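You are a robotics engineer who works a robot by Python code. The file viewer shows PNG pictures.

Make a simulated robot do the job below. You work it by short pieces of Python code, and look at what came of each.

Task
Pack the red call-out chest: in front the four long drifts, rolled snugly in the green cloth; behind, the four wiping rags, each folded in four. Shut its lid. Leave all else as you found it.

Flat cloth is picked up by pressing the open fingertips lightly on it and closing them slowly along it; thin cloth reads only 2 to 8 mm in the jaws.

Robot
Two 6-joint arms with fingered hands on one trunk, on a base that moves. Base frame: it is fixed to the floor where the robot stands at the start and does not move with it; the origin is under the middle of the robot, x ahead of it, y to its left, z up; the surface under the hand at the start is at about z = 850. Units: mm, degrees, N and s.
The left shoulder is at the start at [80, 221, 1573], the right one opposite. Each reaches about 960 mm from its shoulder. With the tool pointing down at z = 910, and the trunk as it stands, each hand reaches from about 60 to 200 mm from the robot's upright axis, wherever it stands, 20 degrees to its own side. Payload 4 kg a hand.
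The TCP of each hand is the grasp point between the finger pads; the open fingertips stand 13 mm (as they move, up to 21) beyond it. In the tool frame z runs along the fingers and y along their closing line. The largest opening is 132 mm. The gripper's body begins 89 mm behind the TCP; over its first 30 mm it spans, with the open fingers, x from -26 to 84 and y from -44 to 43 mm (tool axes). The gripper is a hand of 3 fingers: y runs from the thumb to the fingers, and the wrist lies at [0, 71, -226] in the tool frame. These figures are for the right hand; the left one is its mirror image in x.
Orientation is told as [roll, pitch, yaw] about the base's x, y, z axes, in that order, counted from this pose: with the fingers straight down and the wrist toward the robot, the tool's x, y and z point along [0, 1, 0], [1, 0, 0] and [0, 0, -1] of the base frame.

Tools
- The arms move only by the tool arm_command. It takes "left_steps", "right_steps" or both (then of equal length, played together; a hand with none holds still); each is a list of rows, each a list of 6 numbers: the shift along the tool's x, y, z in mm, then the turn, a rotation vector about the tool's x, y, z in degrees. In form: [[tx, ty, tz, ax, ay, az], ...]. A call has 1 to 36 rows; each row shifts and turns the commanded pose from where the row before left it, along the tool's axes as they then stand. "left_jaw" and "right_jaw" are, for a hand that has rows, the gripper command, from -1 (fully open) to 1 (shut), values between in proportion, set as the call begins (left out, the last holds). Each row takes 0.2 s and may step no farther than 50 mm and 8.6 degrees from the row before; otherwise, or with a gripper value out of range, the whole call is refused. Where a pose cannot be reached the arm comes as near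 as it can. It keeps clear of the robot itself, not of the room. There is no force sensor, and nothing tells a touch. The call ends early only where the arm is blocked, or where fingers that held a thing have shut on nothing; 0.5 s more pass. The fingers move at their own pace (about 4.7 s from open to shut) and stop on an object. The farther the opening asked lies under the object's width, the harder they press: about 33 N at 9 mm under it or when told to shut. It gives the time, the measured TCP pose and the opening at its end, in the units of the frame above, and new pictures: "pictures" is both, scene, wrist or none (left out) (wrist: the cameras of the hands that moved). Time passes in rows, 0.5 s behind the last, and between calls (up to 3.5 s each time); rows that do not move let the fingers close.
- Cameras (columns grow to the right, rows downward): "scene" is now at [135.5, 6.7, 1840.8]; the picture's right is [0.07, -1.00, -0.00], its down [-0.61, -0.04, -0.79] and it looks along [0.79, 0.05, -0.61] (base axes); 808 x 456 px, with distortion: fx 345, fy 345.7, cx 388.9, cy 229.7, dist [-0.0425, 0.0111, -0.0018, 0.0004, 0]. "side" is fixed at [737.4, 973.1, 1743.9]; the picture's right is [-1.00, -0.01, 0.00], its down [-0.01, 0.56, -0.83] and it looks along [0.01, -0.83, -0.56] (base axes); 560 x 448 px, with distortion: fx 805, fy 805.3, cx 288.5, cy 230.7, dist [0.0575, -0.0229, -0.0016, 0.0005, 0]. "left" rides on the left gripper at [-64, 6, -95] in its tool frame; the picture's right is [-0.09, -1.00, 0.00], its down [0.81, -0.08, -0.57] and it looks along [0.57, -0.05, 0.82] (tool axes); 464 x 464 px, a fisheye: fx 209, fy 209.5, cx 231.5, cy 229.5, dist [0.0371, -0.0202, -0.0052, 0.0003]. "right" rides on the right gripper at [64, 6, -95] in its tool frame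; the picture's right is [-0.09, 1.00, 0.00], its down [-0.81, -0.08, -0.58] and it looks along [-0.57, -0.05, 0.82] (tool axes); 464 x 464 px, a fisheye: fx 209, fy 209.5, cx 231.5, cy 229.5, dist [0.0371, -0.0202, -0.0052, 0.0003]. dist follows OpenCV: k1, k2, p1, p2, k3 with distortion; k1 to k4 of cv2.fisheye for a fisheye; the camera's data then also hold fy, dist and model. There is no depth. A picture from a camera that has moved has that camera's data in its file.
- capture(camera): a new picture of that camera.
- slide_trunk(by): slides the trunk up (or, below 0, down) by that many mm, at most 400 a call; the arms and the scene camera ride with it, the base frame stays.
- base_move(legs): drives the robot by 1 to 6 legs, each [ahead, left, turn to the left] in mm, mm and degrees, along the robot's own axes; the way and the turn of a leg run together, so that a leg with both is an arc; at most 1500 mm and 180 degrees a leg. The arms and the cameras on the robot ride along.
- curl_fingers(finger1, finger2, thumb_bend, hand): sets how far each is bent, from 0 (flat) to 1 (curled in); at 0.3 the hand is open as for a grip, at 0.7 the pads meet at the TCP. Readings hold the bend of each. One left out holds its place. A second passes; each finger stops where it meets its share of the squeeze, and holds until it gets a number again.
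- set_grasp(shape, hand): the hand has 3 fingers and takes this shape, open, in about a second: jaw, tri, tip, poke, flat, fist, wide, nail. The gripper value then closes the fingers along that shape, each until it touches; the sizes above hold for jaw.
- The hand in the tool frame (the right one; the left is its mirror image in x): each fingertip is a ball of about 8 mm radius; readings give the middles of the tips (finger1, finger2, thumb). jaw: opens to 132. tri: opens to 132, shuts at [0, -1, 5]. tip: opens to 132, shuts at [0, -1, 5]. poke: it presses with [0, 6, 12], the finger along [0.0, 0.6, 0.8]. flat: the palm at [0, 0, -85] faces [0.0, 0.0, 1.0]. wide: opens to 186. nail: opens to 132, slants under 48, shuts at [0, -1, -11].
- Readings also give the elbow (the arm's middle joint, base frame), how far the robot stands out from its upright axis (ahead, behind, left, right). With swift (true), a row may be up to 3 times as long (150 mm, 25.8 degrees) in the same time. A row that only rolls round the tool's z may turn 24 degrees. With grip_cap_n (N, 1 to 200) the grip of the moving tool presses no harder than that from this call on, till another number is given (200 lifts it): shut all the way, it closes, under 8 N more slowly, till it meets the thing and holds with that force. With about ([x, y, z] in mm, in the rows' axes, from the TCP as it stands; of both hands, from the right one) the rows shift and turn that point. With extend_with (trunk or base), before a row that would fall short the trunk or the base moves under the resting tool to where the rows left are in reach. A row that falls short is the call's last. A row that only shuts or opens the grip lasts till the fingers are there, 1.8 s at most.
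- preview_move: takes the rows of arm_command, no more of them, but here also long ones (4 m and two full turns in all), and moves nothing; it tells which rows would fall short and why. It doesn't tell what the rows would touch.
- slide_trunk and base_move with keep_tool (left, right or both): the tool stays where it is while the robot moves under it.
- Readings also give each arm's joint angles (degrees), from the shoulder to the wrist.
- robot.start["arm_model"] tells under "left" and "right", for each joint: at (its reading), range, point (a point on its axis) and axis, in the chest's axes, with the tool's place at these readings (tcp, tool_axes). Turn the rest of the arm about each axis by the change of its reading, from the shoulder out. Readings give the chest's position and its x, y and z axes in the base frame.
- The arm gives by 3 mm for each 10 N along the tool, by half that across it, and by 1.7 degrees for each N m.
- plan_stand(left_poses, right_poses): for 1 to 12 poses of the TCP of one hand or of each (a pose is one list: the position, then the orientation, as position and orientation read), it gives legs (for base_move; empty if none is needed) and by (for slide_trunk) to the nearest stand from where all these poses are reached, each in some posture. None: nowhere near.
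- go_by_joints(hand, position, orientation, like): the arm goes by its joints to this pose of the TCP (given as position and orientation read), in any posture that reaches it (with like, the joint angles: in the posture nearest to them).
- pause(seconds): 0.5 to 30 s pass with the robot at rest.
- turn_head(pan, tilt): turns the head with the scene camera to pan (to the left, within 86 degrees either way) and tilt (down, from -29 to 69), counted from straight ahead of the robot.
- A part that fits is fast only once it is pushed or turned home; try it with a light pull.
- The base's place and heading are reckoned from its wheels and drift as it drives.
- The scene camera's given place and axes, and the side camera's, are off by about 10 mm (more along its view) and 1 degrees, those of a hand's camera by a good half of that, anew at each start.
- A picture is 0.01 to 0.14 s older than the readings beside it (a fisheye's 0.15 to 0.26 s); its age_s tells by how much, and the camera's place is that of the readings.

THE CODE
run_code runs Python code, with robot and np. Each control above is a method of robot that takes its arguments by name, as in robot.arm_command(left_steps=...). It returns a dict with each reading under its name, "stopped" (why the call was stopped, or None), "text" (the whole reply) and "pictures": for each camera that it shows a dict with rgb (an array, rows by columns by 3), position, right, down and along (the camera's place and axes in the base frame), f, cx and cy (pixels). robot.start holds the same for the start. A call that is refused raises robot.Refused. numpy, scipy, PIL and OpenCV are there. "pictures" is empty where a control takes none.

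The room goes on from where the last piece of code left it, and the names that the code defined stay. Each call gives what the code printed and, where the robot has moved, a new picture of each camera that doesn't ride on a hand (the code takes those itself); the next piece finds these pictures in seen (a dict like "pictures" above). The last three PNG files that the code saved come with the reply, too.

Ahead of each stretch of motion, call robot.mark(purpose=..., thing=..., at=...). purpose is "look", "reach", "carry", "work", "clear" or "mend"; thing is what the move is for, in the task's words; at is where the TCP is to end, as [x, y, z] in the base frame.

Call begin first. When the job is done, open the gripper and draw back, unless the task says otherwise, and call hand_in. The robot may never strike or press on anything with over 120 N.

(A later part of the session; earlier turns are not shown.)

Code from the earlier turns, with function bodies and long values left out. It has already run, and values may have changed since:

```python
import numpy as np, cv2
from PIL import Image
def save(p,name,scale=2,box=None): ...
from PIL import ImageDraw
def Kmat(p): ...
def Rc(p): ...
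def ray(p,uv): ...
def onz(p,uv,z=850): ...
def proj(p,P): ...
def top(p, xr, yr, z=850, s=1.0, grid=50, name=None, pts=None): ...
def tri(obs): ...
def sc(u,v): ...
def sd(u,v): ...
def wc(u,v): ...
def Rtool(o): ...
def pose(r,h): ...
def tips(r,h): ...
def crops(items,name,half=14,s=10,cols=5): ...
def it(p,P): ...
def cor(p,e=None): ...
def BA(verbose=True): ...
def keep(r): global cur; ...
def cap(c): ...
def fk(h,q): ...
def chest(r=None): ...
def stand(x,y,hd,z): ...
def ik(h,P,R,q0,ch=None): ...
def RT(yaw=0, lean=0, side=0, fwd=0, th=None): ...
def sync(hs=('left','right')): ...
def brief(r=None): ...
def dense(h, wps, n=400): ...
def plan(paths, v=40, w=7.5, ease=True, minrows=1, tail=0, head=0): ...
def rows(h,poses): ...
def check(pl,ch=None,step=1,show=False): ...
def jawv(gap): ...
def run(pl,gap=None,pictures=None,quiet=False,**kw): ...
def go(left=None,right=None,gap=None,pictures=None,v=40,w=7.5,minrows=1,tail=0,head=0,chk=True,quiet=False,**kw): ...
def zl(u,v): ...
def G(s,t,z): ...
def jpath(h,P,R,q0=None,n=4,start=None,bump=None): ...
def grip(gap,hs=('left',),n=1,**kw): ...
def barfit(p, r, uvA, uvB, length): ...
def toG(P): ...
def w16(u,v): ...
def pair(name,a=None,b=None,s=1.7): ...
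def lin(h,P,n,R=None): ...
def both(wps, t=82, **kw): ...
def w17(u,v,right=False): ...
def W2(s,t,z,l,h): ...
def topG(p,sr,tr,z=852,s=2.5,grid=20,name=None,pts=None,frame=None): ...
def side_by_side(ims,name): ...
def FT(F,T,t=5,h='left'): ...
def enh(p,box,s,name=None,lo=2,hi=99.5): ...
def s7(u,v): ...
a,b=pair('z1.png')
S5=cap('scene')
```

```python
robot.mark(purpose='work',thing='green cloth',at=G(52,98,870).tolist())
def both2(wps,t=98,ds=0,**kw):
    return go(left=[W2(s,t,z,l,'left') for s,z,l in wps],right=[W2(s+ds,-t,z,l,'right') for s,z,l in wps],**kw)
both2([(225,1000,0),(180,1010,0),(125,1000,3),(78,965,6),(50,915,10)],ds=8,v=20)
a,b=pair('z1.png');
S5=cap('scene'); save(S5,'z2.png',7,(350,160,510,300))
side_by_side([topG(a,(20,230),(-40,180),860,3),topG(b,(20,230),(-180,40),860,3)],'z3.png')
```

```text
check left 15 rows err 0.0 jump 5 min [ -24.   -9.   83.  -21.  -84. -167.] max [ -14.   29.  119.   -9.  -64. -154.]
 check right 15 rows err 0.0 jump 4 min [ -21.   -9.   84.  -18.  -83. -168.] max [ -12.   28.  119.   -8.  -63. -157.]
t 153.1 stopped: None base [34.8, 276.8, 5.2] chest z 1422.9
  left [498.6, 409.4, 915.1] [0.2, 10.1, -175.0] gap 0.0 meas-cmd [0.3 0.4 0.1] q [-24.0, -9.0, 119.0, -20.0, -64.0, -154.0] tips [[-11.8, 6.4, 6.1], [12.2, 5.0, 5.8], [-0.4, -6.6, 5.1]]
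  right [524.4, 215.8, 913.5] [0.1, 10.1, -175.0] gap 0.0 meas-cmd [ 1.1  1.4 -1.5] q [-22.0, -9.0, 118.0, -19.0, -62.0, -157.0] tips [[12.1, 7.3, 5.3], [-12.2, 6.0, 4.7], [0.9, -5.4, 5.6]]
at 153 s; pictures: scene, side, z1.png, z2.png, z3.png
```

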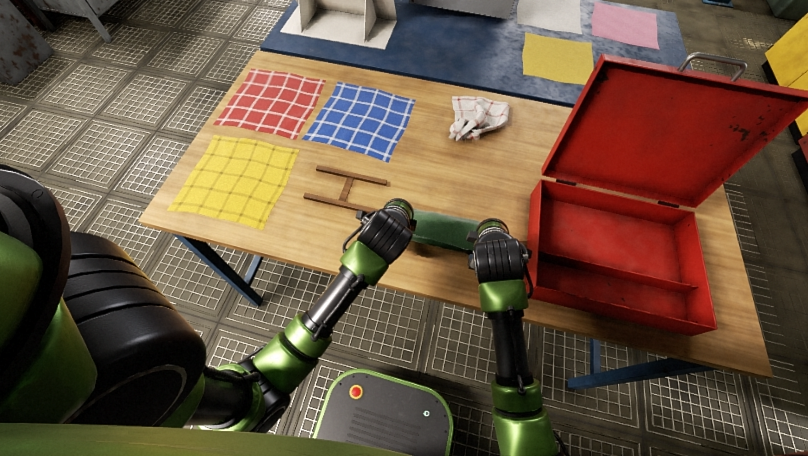

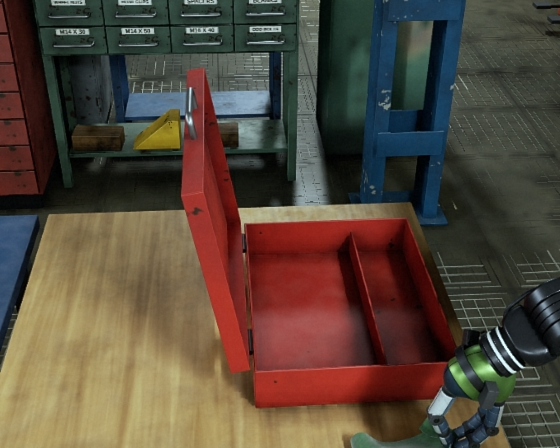

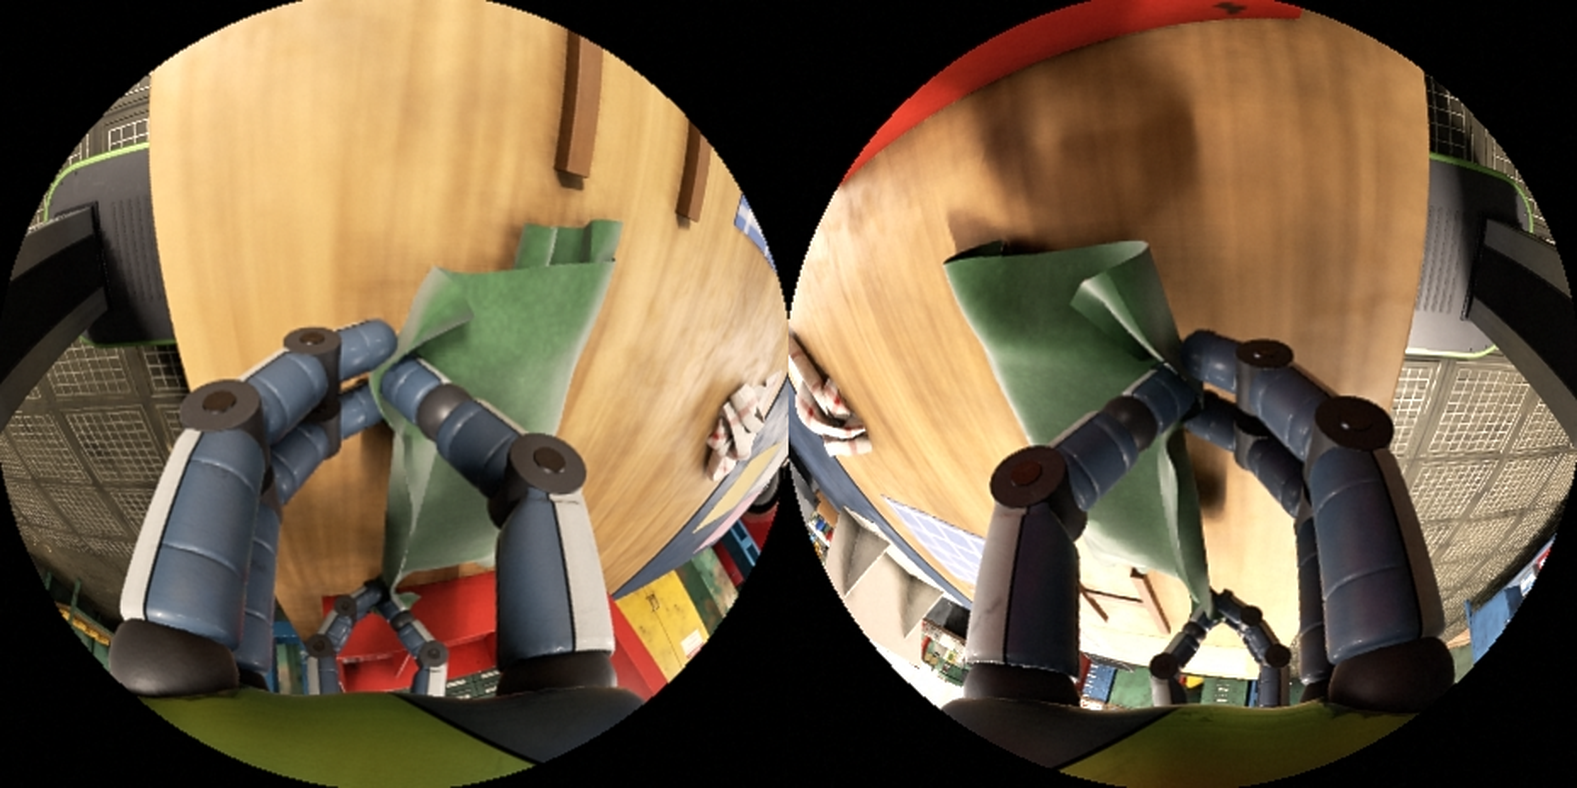

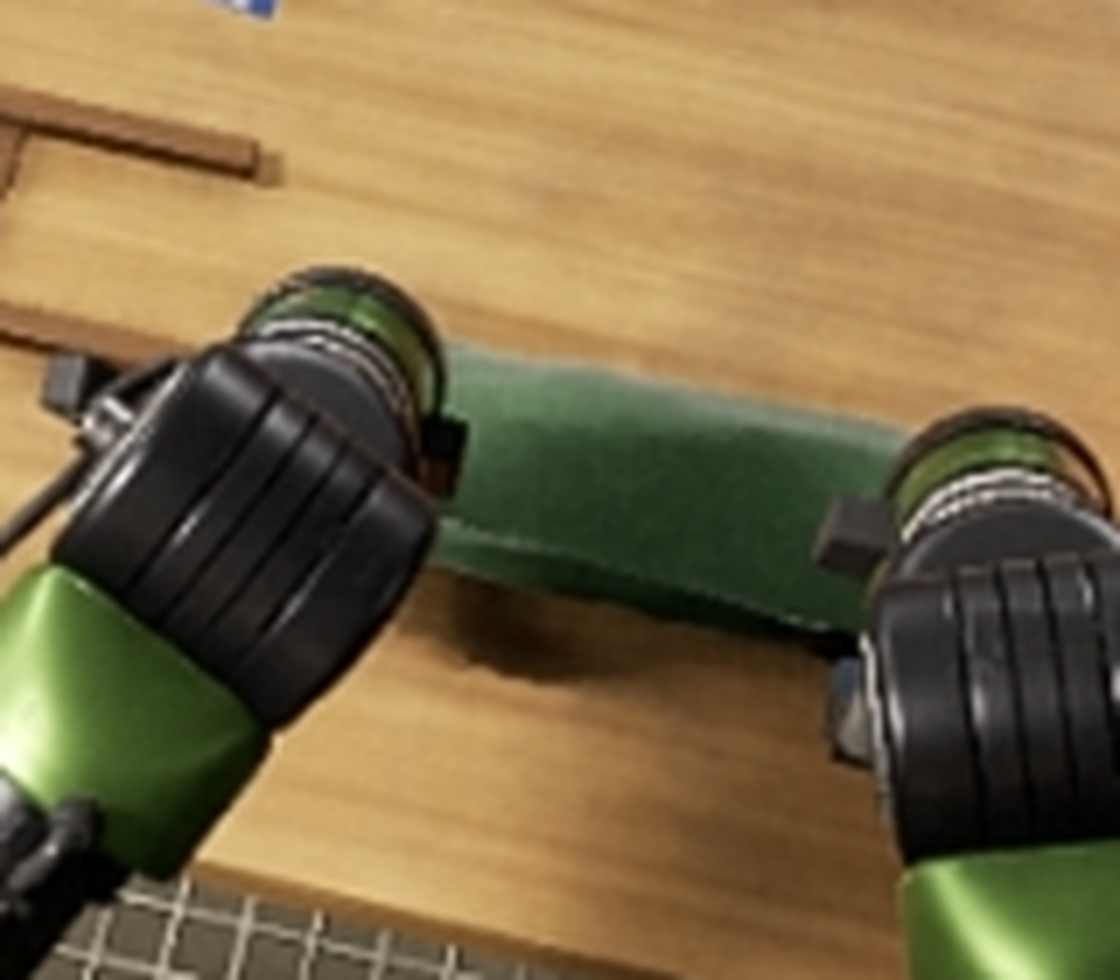

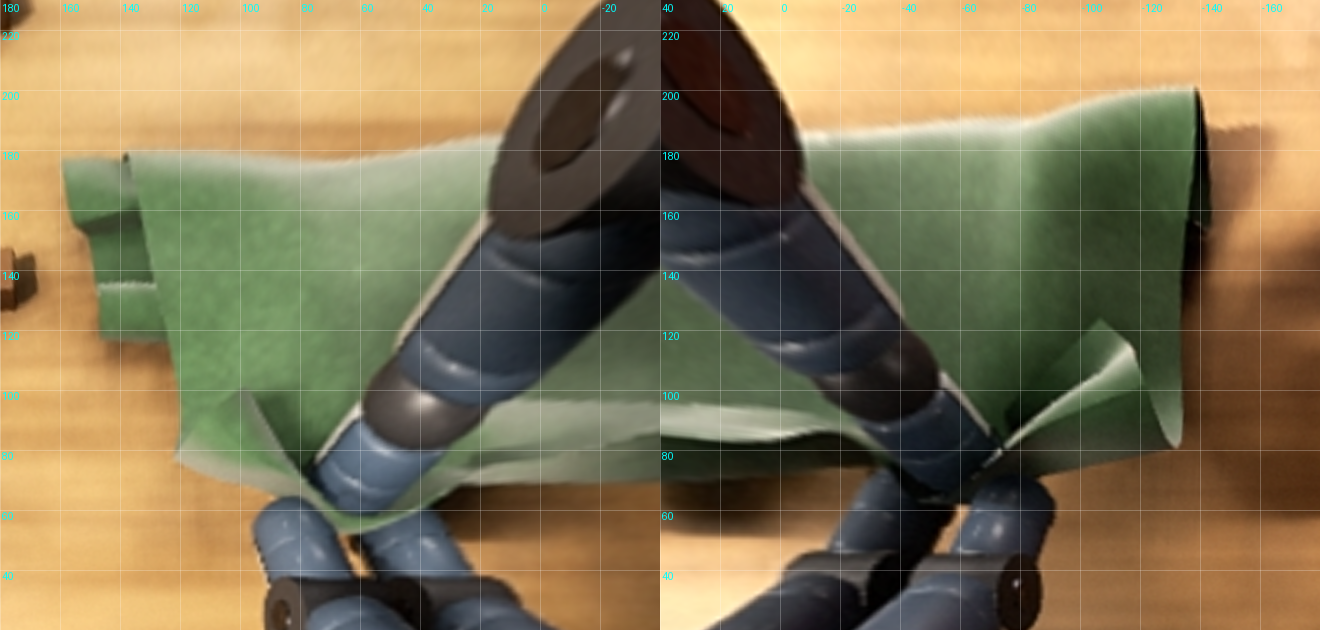

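```python
both2([(42,890,10),(38,869,8)],t=102,ds=8,v=12,quiet=True)
robot.mark(purpose='clear',thing='green cloth',at=G(30,102,900).tolist())
both2([(30,869,8),(20,871,8)],t=102,ds=8,v=4,gap=24,tail=1,quiet=True)
both2([(24,895,6),(60,925,4)],t=85,ds=8,v=18,gap=60)
a,b=pair('z1.png');
side_by_side([topG(a,(-20,230),(-40,180),856,3),topG(b,(-20,230),(-180,40),856,3)],'z3.png')
```

```text
check left 5 rows err 0.0 jump 2 min [ -24.  -11.  112.  -21.  -63. -154.] max [ -24.   -9.  117.  -21.  -58. -152.]
 check right 5 rows err 0.0 jump 2 min [ -21.  -10.  112.  -19.  -62. -157.] max [ -21.   -9.  117.  -18.  -57. -156.]
 check left 7 rows err 0.0 jump 1 min [ -25.  -13.  113.  -22.  -59. -152.] max [ -24.  -11.  115.  -21.  -58. -151.]
 check right 7 rows err 0.0 jump 1 min [ -22.  -13.  113.  -19.  -58. -155.] max [ -21.  -10.  115.  -18.  -58. -154.]
 check left 6 rows err 0.0 jump 4 min [ -27.  -12.  115.  -22.  -72. -157.] max [ -24.   -2.  117.  -17.  -61. -151.]
 check right 6 rows err 0.0 jump 4 min [ -24.  -12.  115.  -19.  -72. -159.] max [ -21.   -2.  117.  -15.  -60. -154.]
t 158.1 stopped: None base [34.8, 276.8, 5.2] chest z 1422.9
  left [508.6, 397.5, 925.2] [-0.1, 4.1, -175.1] gap 59.5 meas-cmd [-0.8  0.6  0.2] q [-24.0, -3.0, 116.0, -18.0, -72.0, -157.0] tips [[-11.9, 37.2, 4.6], [11.4, 37.6, 4.3], [0.2, -38.7, 4.0]]
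  right [531.7, 229.5, 924.0] [-0.3, 4.1, -174.9] gap 59.6 meas-cmd [-0.4  1.2 -1. ] q [-22.0, -3.0, 116.0, -16.0, -71.0, -159.0] tips [[12.4, 36.3, 5.2], [-11.8, 37.8, 5.5], [0.7, -39.0, 4.4]]
at 158 s; pictures: scene, side, z1.png, z3.png
```

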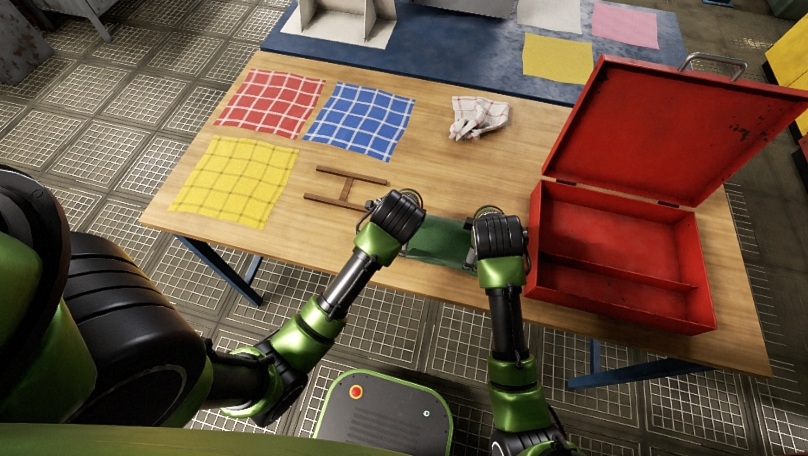

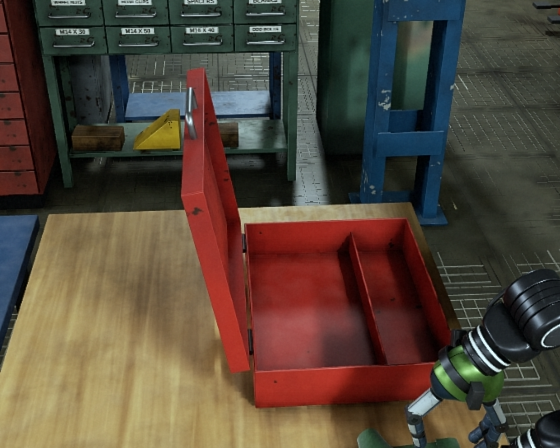

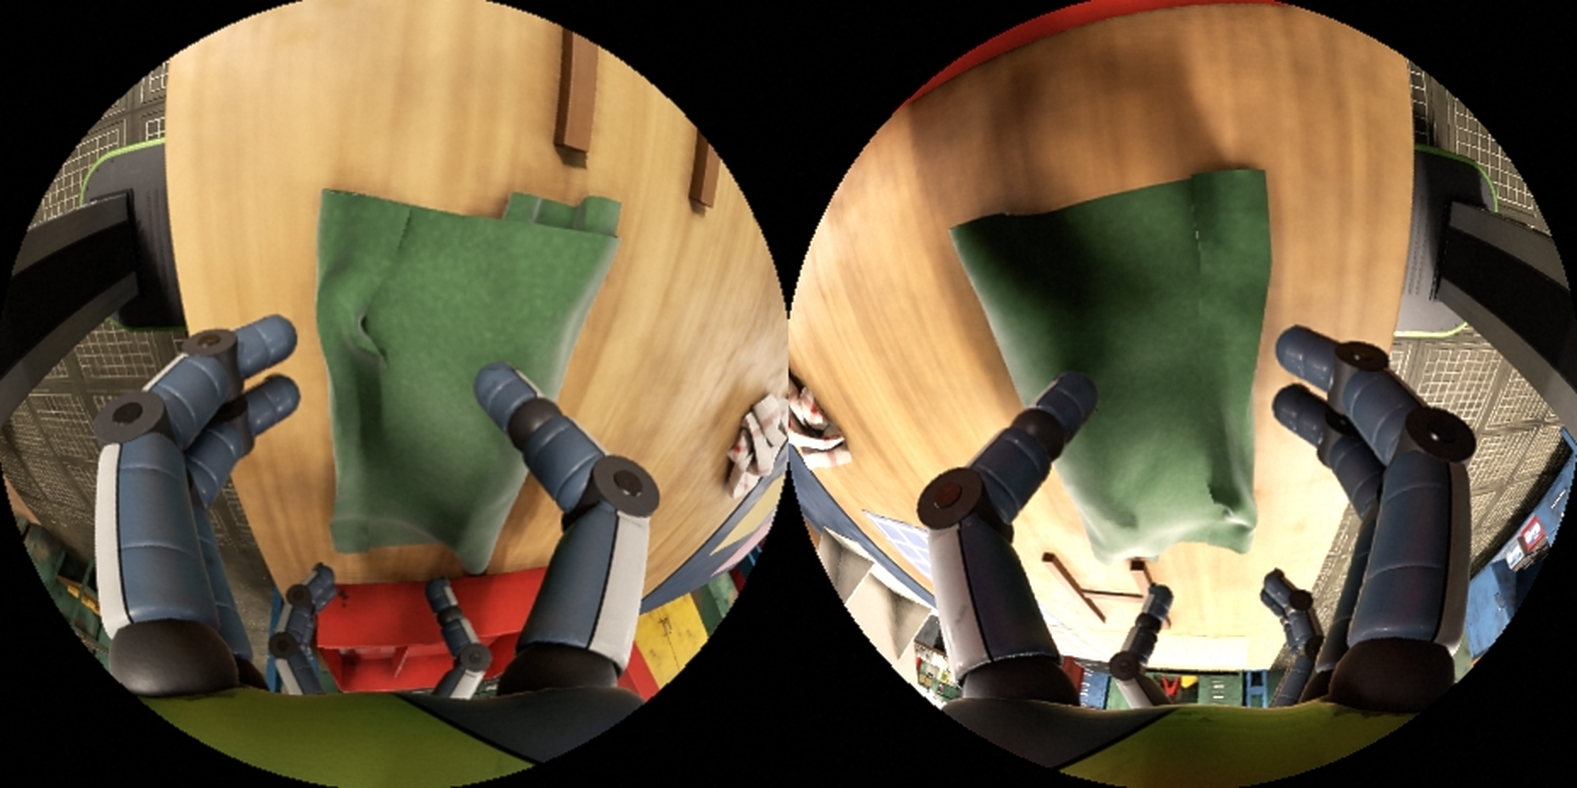

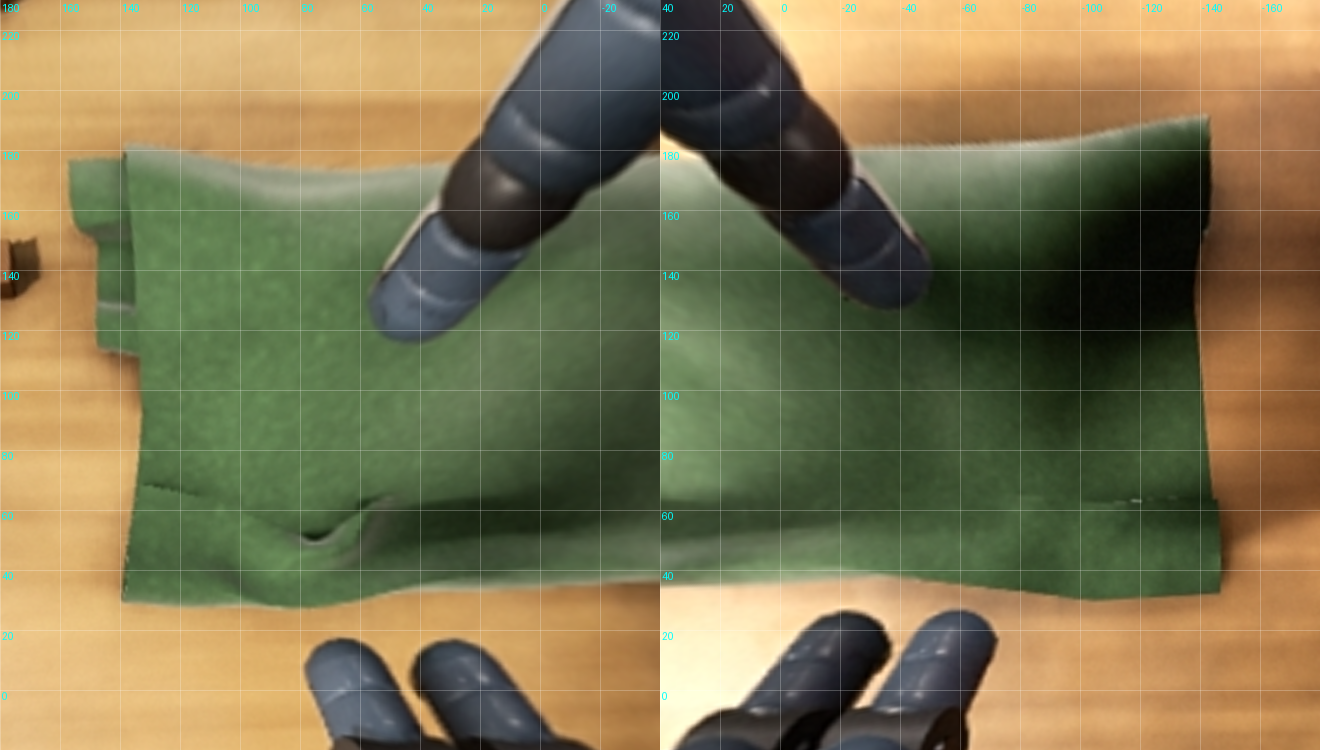

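```python
ps=cap('scene'); pd=cap('side')
save(ps,'scene.png',2)
save(pd,'side.png',2)
pl_,pr_=pair('pair.png')
```

```text
at 158 s; pictures: scene.png, side.png, pair.png
```

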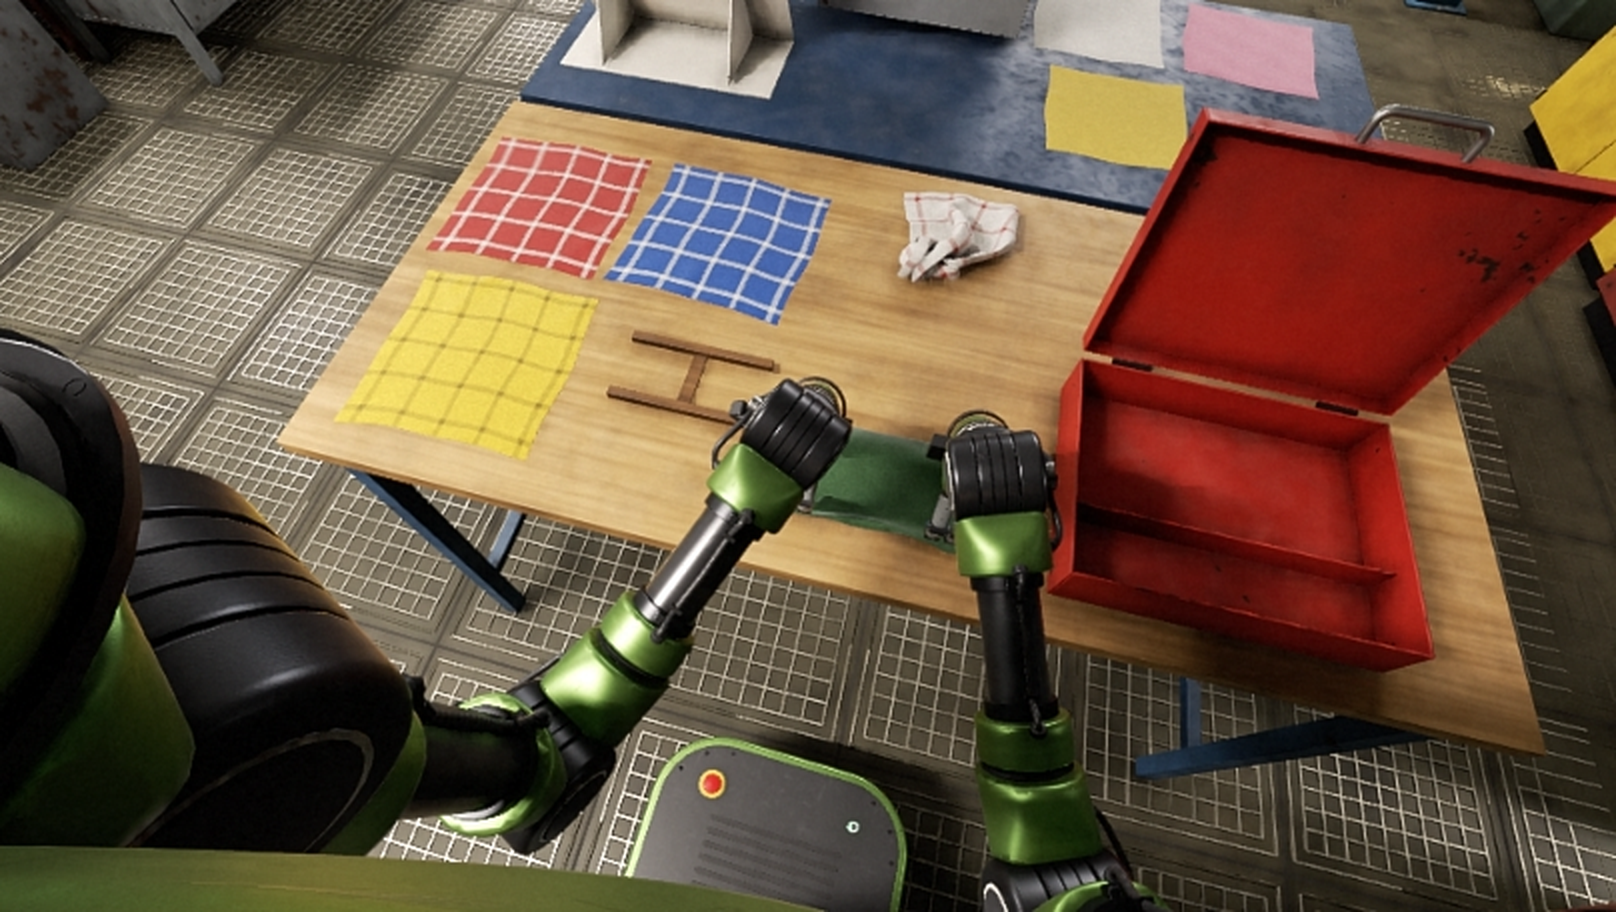

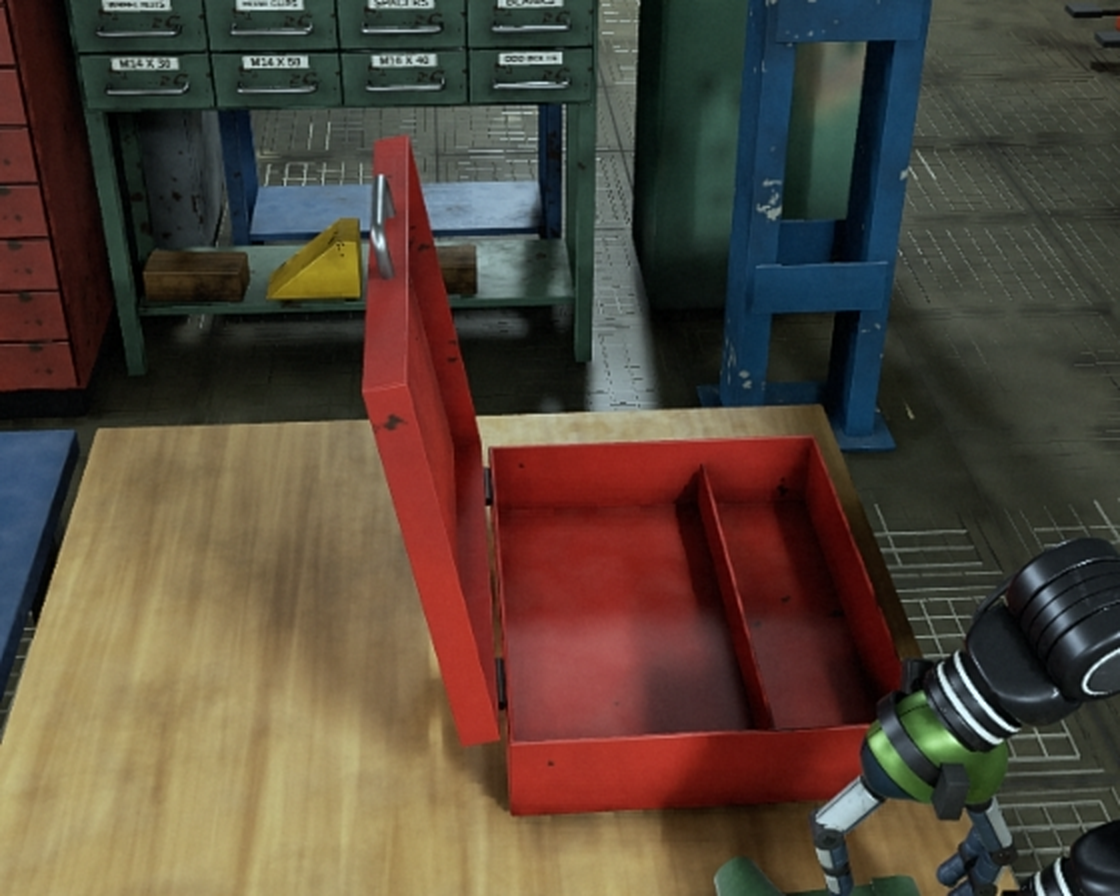

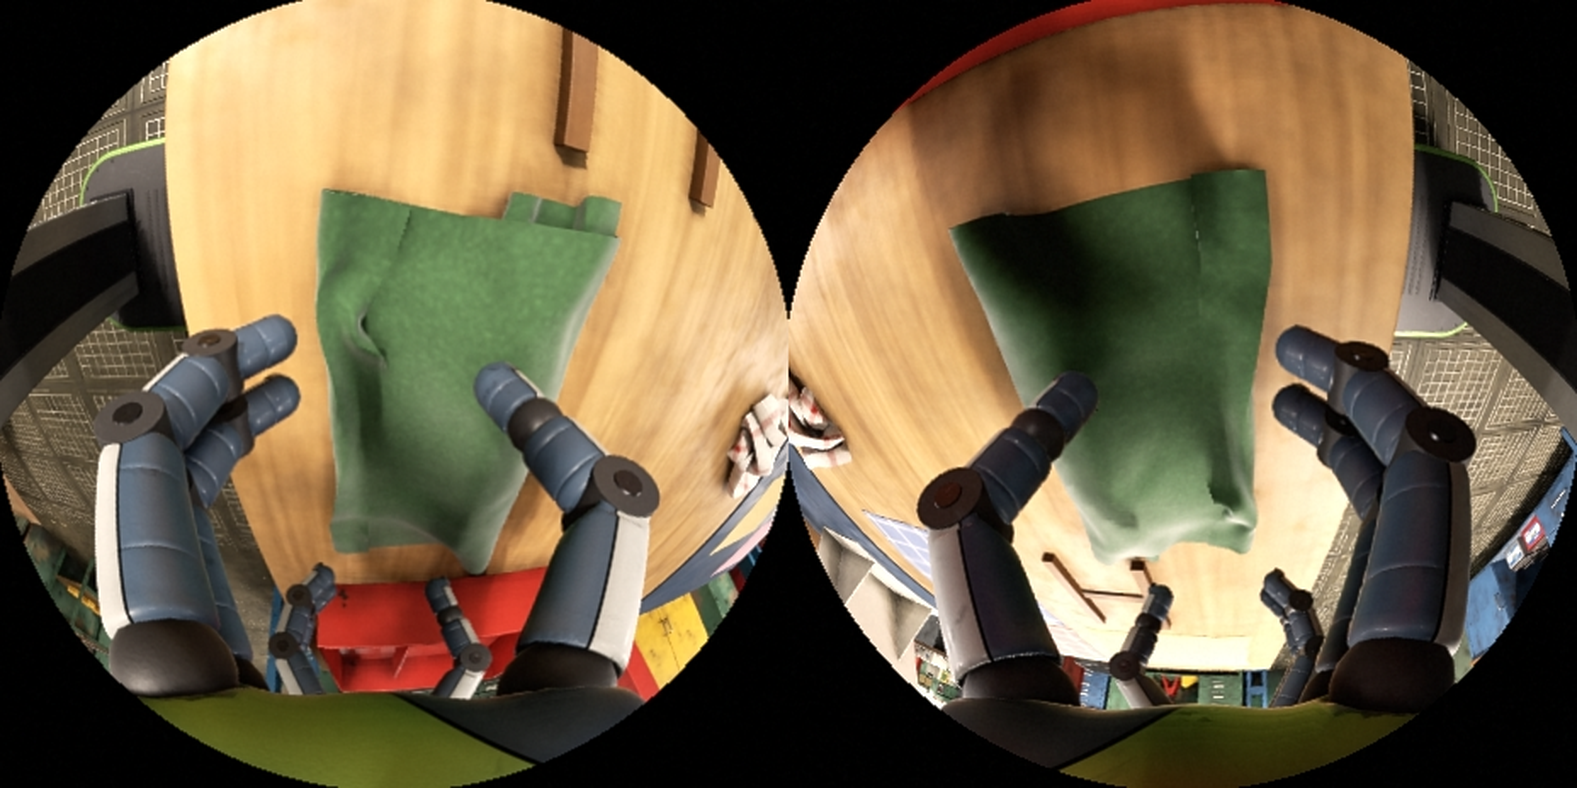

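```python
# finger outline in tool frame, plane x=const
def toolview(p,h,x,name=None,yr=(-110,110),zr=(-110,30),s=4):
    P,R=pose(cur,h)
    Y=yr[0]+(np.arange(int((yr[1]-yr[0])*s))+.5)/s; Z=zr[0]+(np.arange(int((zr[1]-zr[0])*s))+.5)/s
    ZZ,YY=np.meshgrid(Z,Y,indexing='ij')
    Q=P+np.stack([np.full(ZZ.size,x),YY.ravel(),ZZ.ravel()],1)@R.T
    uv=proj(cor(p),Q).astype(np.float32)
    I=Image.fromarray(cv2.remap(np.ascontiguousarray(p['rgb']),uv[:,0].reshape(ZZ.shape),uv[:,1].reshape(ZZ.shape),cv2.INTER_CUBIC))
    d=ImageDraw.Draw(I,'RGBA')
    for y in range(yr[0],yr[1]+1,10):
        d.line([((y-yr[0])*s,0),((y-yr[0])*s,I.height)],fill=(255,255,255,50)); d.text(((y-yr[0])*s+1,1),str(y),fill=(0,255,255))
    for z in range(zr[0],zr[1]+1,10):
        d.line([(0,(z-zr[0])*s),(I.width,(z-zr[0])*s)],fill=(255,255,255,50)); d.text((1,(z-zr[0])*s),str(z),fill=(0,255,255))
    if name: I.save(name)
    return I
a=toolview(pl_,'left',-20,s=3.5); b=toolview(pr_,'left',0,s=3.5)
side_by_side([a,b],'tv.png')
save(pl_,'L.png',4,(140,70,400,360)); save(pr_,'R.png',4,(70,70,330,360))
brief()
```

```text
t 158.1 stopped: None base [34.8, 276.8, 5.2] chest z 1422.9
  left [508.6, 397.5, 925.2] [-0.1, 4.1, -175.1] gap 59.5 meas-cmd [-0.8  0.6  0.2] q [-24.0, -3.0, 116.0, -18.0, -72.0, -157.0] tips [[-11.9, 37.2, 4.6], [11.4, 37.6, 4.3], [0.2, -38.7, 4.0]]
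  right [531.7, 229.5, 924.0] [-0.3, 4.1, -174.9] gap 59.6 meas-cmd [-0.4  1.2 -1. ] q [-22.0, -3.0, 116.0, -16.0, -71.0, -159.0] tips [[12.4, 36.3, 5.2], [-11.8, 37.8, 5.5], [0.7, -39.0, 4.4]]
at 158 s; pictures: tv.png, L.png, R.png
```

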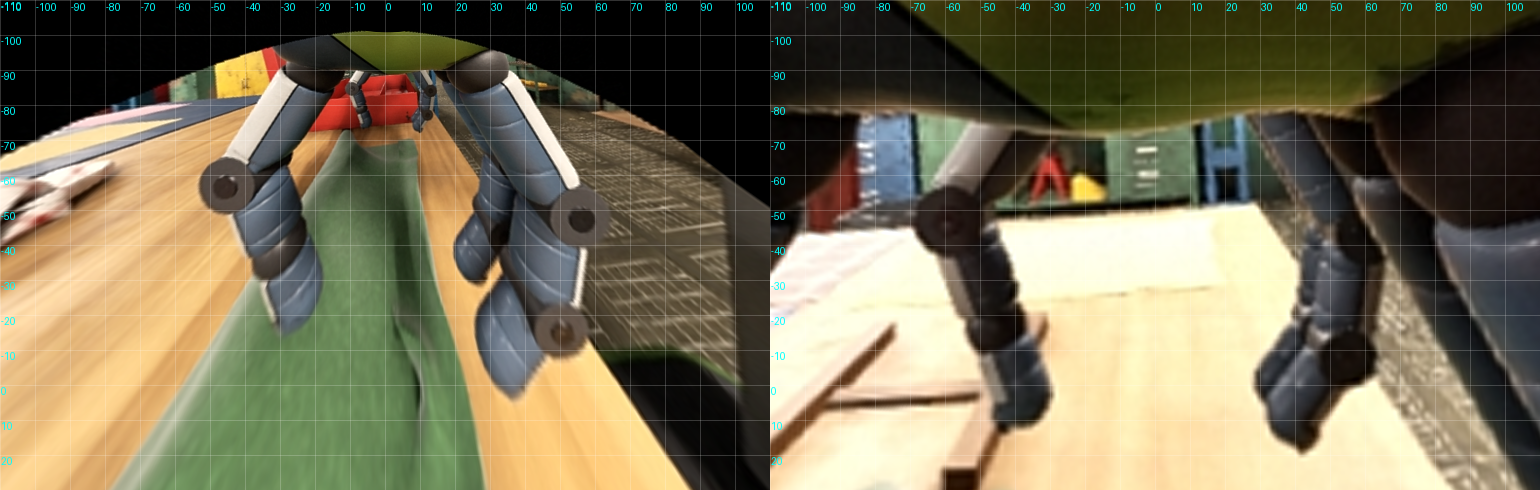

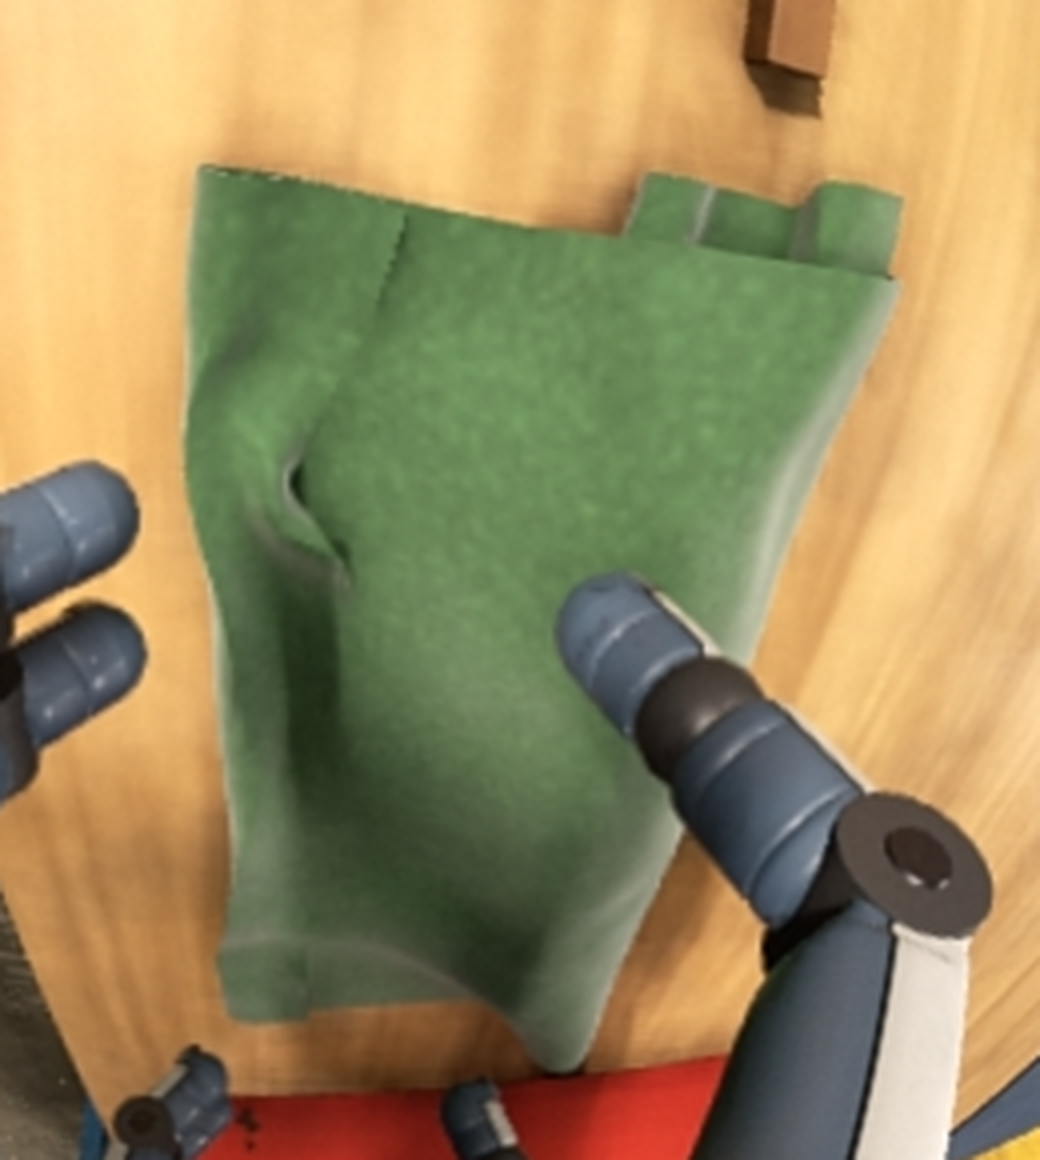

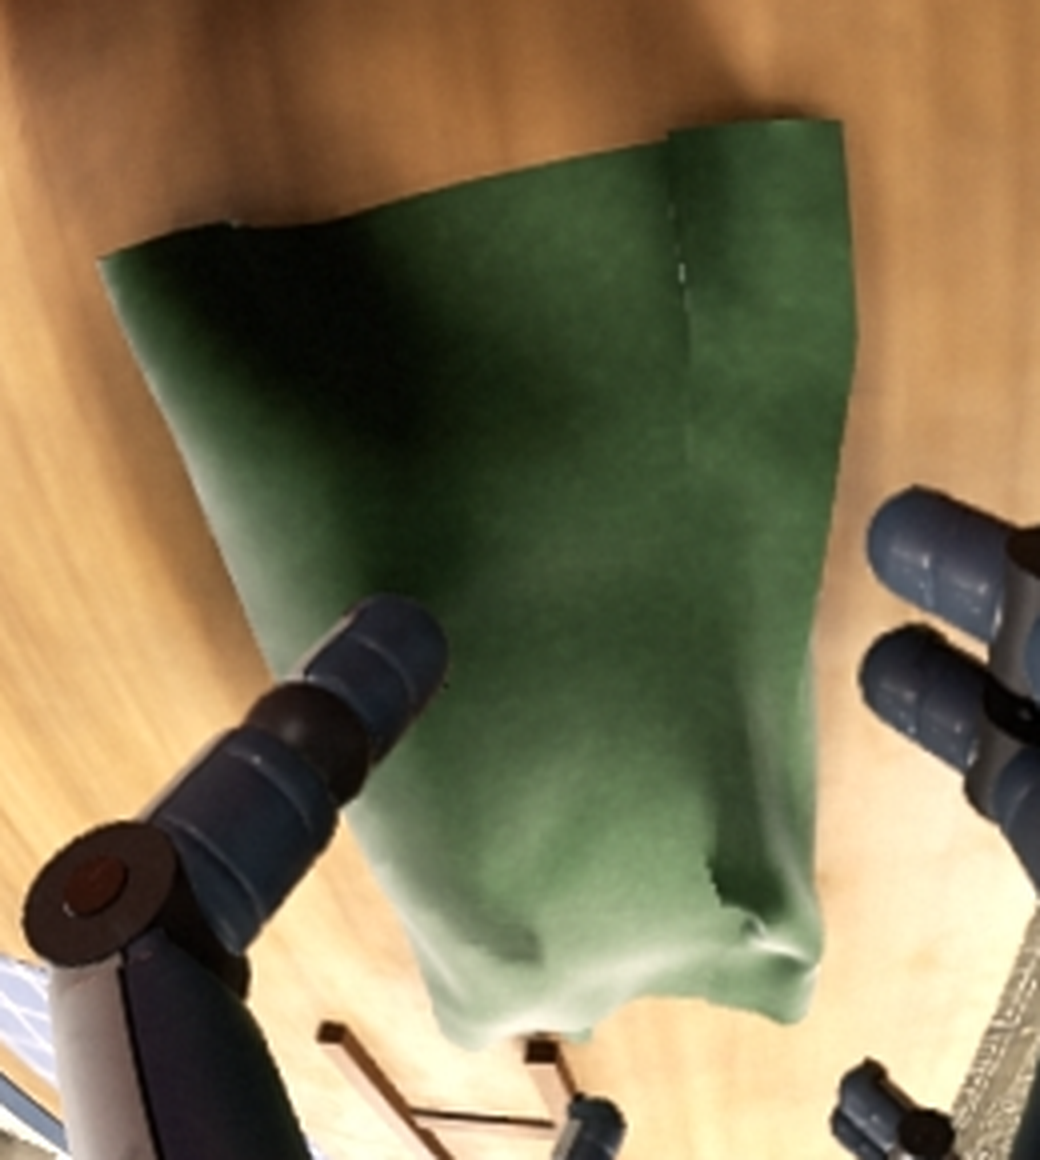

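```python
cL,cR,cS,cD=cor(pl_),cor(pr_),cor(ps),cor(pd)
Lp=lambda u,v:np.array([u/4+140-.4,v/4+70-.4]); Rp=lambda u,v:np.array([u/4+70-.4,v/4+70-.4])
for n,a,b in [('ridge left',(893,277),(468,1047)),('ridge right',(562,1070),(100,262)),('tail L',(200,167),(800,1020)),('tail R',(232,1020),(843,121)),('hem R',(305,1015),(668,131)),('pucker',(290,475),(755,930))]:
    P,e=tri([(cL,Lp(*a)),(cR,Rp(*b))]); print(n,toG(P).round(1),e)
# silhouette of far side: rays in the s-z plane
for nm,c,pts in [('L',cL,[Lp(*q) for q in [(893,290),(850,390),(805,500),(775,590),(680,840),(640,940),(600,1030)]]),('R',cR,[Rp(*q) for q in [(130,330),(175,435),(215,530),(260,645),(355,810),(410,925),(435,1000)]])]:
    for uv in pts:
        print(nm,[toG(onz(c,uv,z))[0].round(0)[:2].tolist() for z in (860,875,890)])
a=topG(ps,(0,240),(-170,170),860,2.4,20); side_by_side([a,enh(pl_,(150,90,390,350),3.0)],'a.png')
side_by_side([enh(pr_,(80,90,300,350),3.0),Image.fromarray(ps['rgb']).crop((380,195,500,295)).resize((840,700),Image.LANCZOS)],'b.png')
```

```text
ridge left [161.2 140.1 875.9] [array([-1.7, -0.6]), array([-0.8,  0.5])]
ridge right [ 161.5 -143.4  886. ] [array([1.6, 0.9]), array([ 3.7, -1.3])]
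tail L [ 32.3 139.3 859.8] [array([3., 0.]), array([1.4, 0.1])]
tail R [  32.9 -146.5  856.2] [array([-0.6,  0.1]), array([-1.3,  0. ])]
hem R [  62.8 -145.8  853.7] [array([0.4, 0. ]), array([ 0.9, -0.1])]
pucker [ 50.8  78.1 859.5] [array([1.3, 0. ]), array([ 0.8, -0. ])]
L [[177.0, 136.0], [165.0, 137.0], [153.0, 139.0]]
L [[173.0, 111.0], [161.0, 115.0], [149.0, 118.0]]
L [[170.0, 82.0], [159.0, 89.0], [147.0, 95.0]]
L [[171.0, 57.0], [159.0, 66.0], [148.0, 75.0]]
L [[176.0, -36.0], [164.0, -18.0], [152.0, -1.0]]
L [[180.0, -91.0], [168.0, -68.0], [155.0, -45.0]]
L [[186.0, -159.0], [173.0, -130.0], [160.0, -100.0]]
R [[184.0, -125.0], [171.0, -127.0], [159.0, -130.0]]
R [[180.0, -99.0], [168.0, -104.0], [156.0, -108.0]]
R [[178.0, -73.0], [166.0, -81.0], [154.0, -88.0]]
R [[178.0, -39.0], [166.0, -50.0], [154.0, -60.0]]
R [[170.0, 22.0], [159.0, 5.0], [148.0, -11.0]]
R [[169.0, 80.0], [158.0, 58.0], [147.0, 36.0]]
R [[175.0, 131.0], [163.0, 104.0], [152.0, 78.0]]
at 158 s; pictures: a.png, b.png
```

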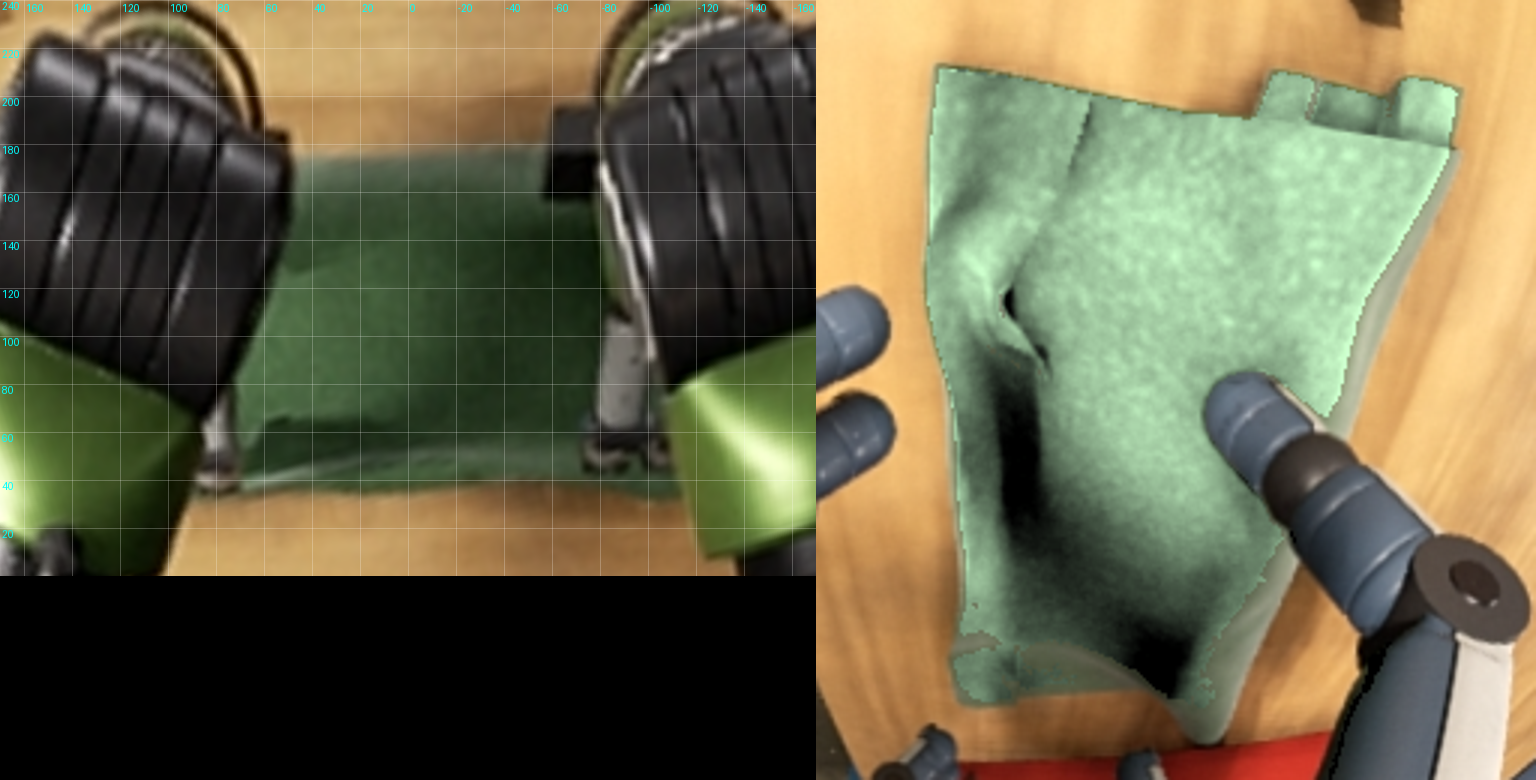

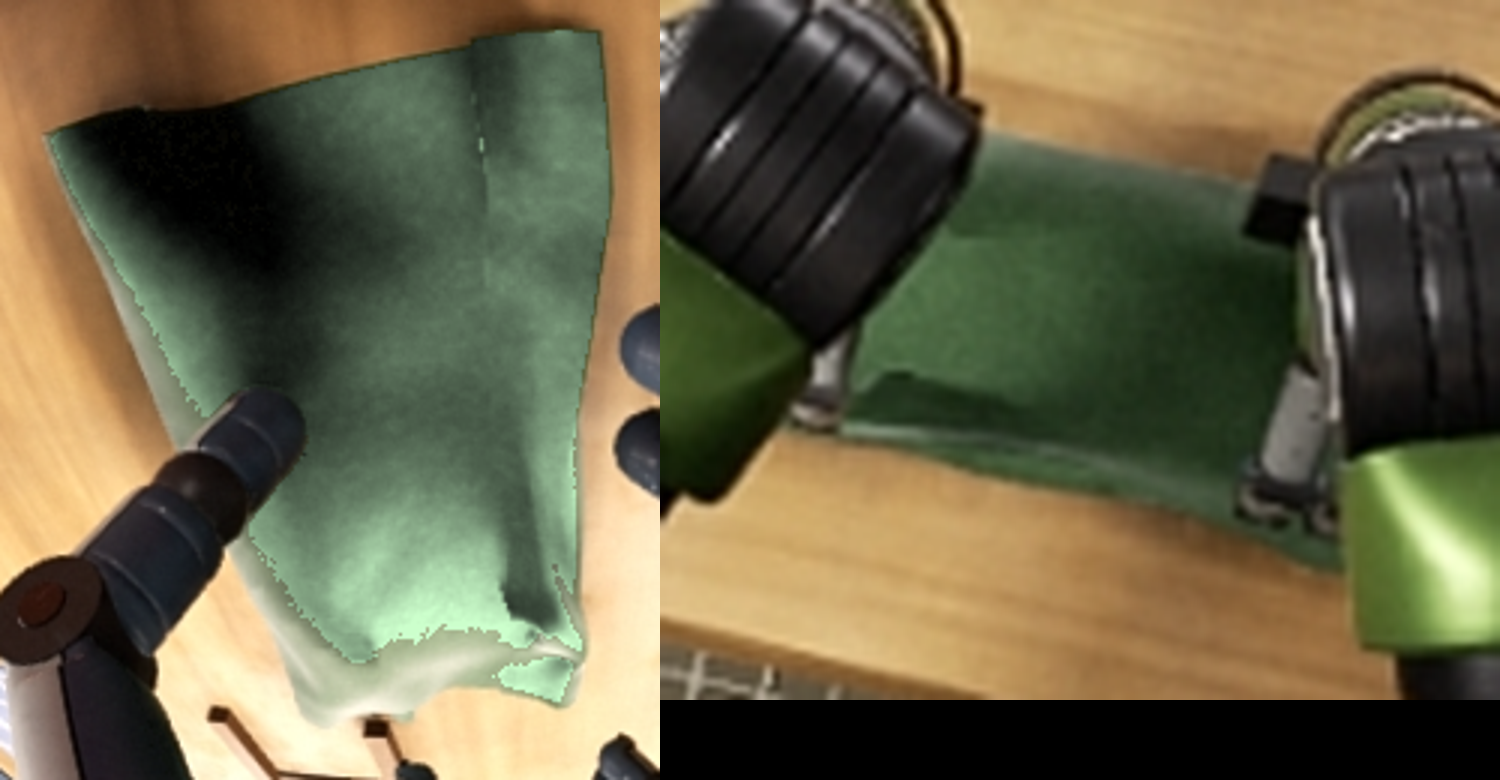

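```python
for n,a in [('inner rear top',(652,173)),('inner rear at outer edge',(625,235)),('crease',(712,187)),('dip',(805,205)),('bump',(830,181)),('front',(902,198))]:
    print(n,[toG(onz(cL,Lp(*a),z))[0].round(0)[:2].tolist() for z in (853,862,872)])
print(toG(tri([(cL,Lp(652,173)),(cR,Rp(590,1035))])[0]))
def WF(s,t,z,l,h,gap):
    R=RT(-180 if h=='left' else 180,l,th=5)
    return (G(s,t,z)-R@np.array([0,gap/2+8,5.]),R)
def stroke(wps,gap,tl=75,tr=-65,ds=6):
    return dict(left=[WF(s,tl,z,l,'left',gap) for s,z,l in wps],right=[WF(s+ds,tr,z,l,'right',gap) for s,z,l in wps])
wp=[(100,890,18),(106,866,20),(116,868,20),(136,879,20),(165,885,20),(195,884,20),(219,879,20)]
pl=plan(stroke(wp,72),15); check(pl)
```

```text
inner rear top [[117.0, 147.0], [113.0, 148.0], [109.0, 148.0]]
inner rear at outer edge [[113.0, 134.0], [110.0, 135.0], [106.0, 136.0]]
crease [[130.0, 147.0], [126.0, 147.0], [121.0, 148.0]]
dip [[153.0, 149.0], [147.0, 149.0], [141.0, 149.0]]
bump [[158.0, 155.0], [152.0, 155.0], [146.0, 155.0]]
front [[179.0, 157.0], [171.0, 157.0], [164.0, 156.0]]
[113.99939266 147.5169114  862.01922699]
 check left 16 rows err 0.0 jump 4 min [ -24.   -1.   81.  -28.  -71. -157.] max [ -18.   17.  114.  -18.  -42. -148.]
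 check right 16 rows err 0.0 jump 4 min [ -23.   -1.   80.  -27.  -70. -159.] max [ -17.   17.  114.  -16.  -42. -149.]
at 158 s; pictures: none, as the robot has not moved
```

```python
robot.mark(purpose='work',thing='green cloth with the four drifts',at=WF(107,75,866,20,'left',72)[0].round().tolist())
go(**stroke([(99,888,17),(104,865,20)],72),gap=72,v=16,grip_cap_n=30,quiet=True)
robot.mark(purpose='work',thing='green cloth with the four drifts',at=WF(165,75,885,20,'left',72)[0].round().tolist())
go(**stroke([(112,867,20),(126,876,20),(151,883,20),(166,885,20)],72),v=7)
pl_,pr_=pair('pair.png')
```

```text
check left 8 rows err 0.0 jump 4 min [ -24.   -1.  100.  -29.  -71. -157.] max [ -23.    2.  114.  -18.  -46. -147.]
 check right 8 rows err 0.0 jump 4 min [ -23.   -1.  100.  -28.  -70. -159.] max [ -21.    2.  113.  -16.  -46. -148.]
 check left 11 rows err 0.0 jump 2 min [ -24.    0.   93.  -28.  -47. -152.] max [ -21.    9.  100.  -25.  -46. -147.]
 check right 11 rows err 0.0 jump 1 min [ -22.    1.   92.  -28.  -47. -153.] max [ -20.    9.   99.  -24.  -46. -148.]
t 163.1 stopped: None base [34.8, 276.8, 5.2] chest z 1422.9
  left [654.7, 400.0, 904.7] [0.1, 20.1, -175.1] gap 70.7 meas-cmd [-0.6  0.4 -0. ] q [-21.0, 8.0, 94.0, -25.0, -47.0, -152.0] tips [[-12.2, 43.7, 4.0], [12.1, 44.7, 4.9], [-0.8, -44.3, 4.0]]
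  right [673.8, 262.2, 904.4] [0.1, 20.1, -175.0] gap 72.0 meas-cmd [ 0.3  1.5 -0.3] q [-20.0, 9.0, 93.0, -25.0, -46.0, -152.0] tips [[12.1, 44.0, 5.0], [-12.3, 44.3, 4.7], [-0.5, -44.6, 3.5]]
at 163 s; pictures: scene, side, pair.png
```

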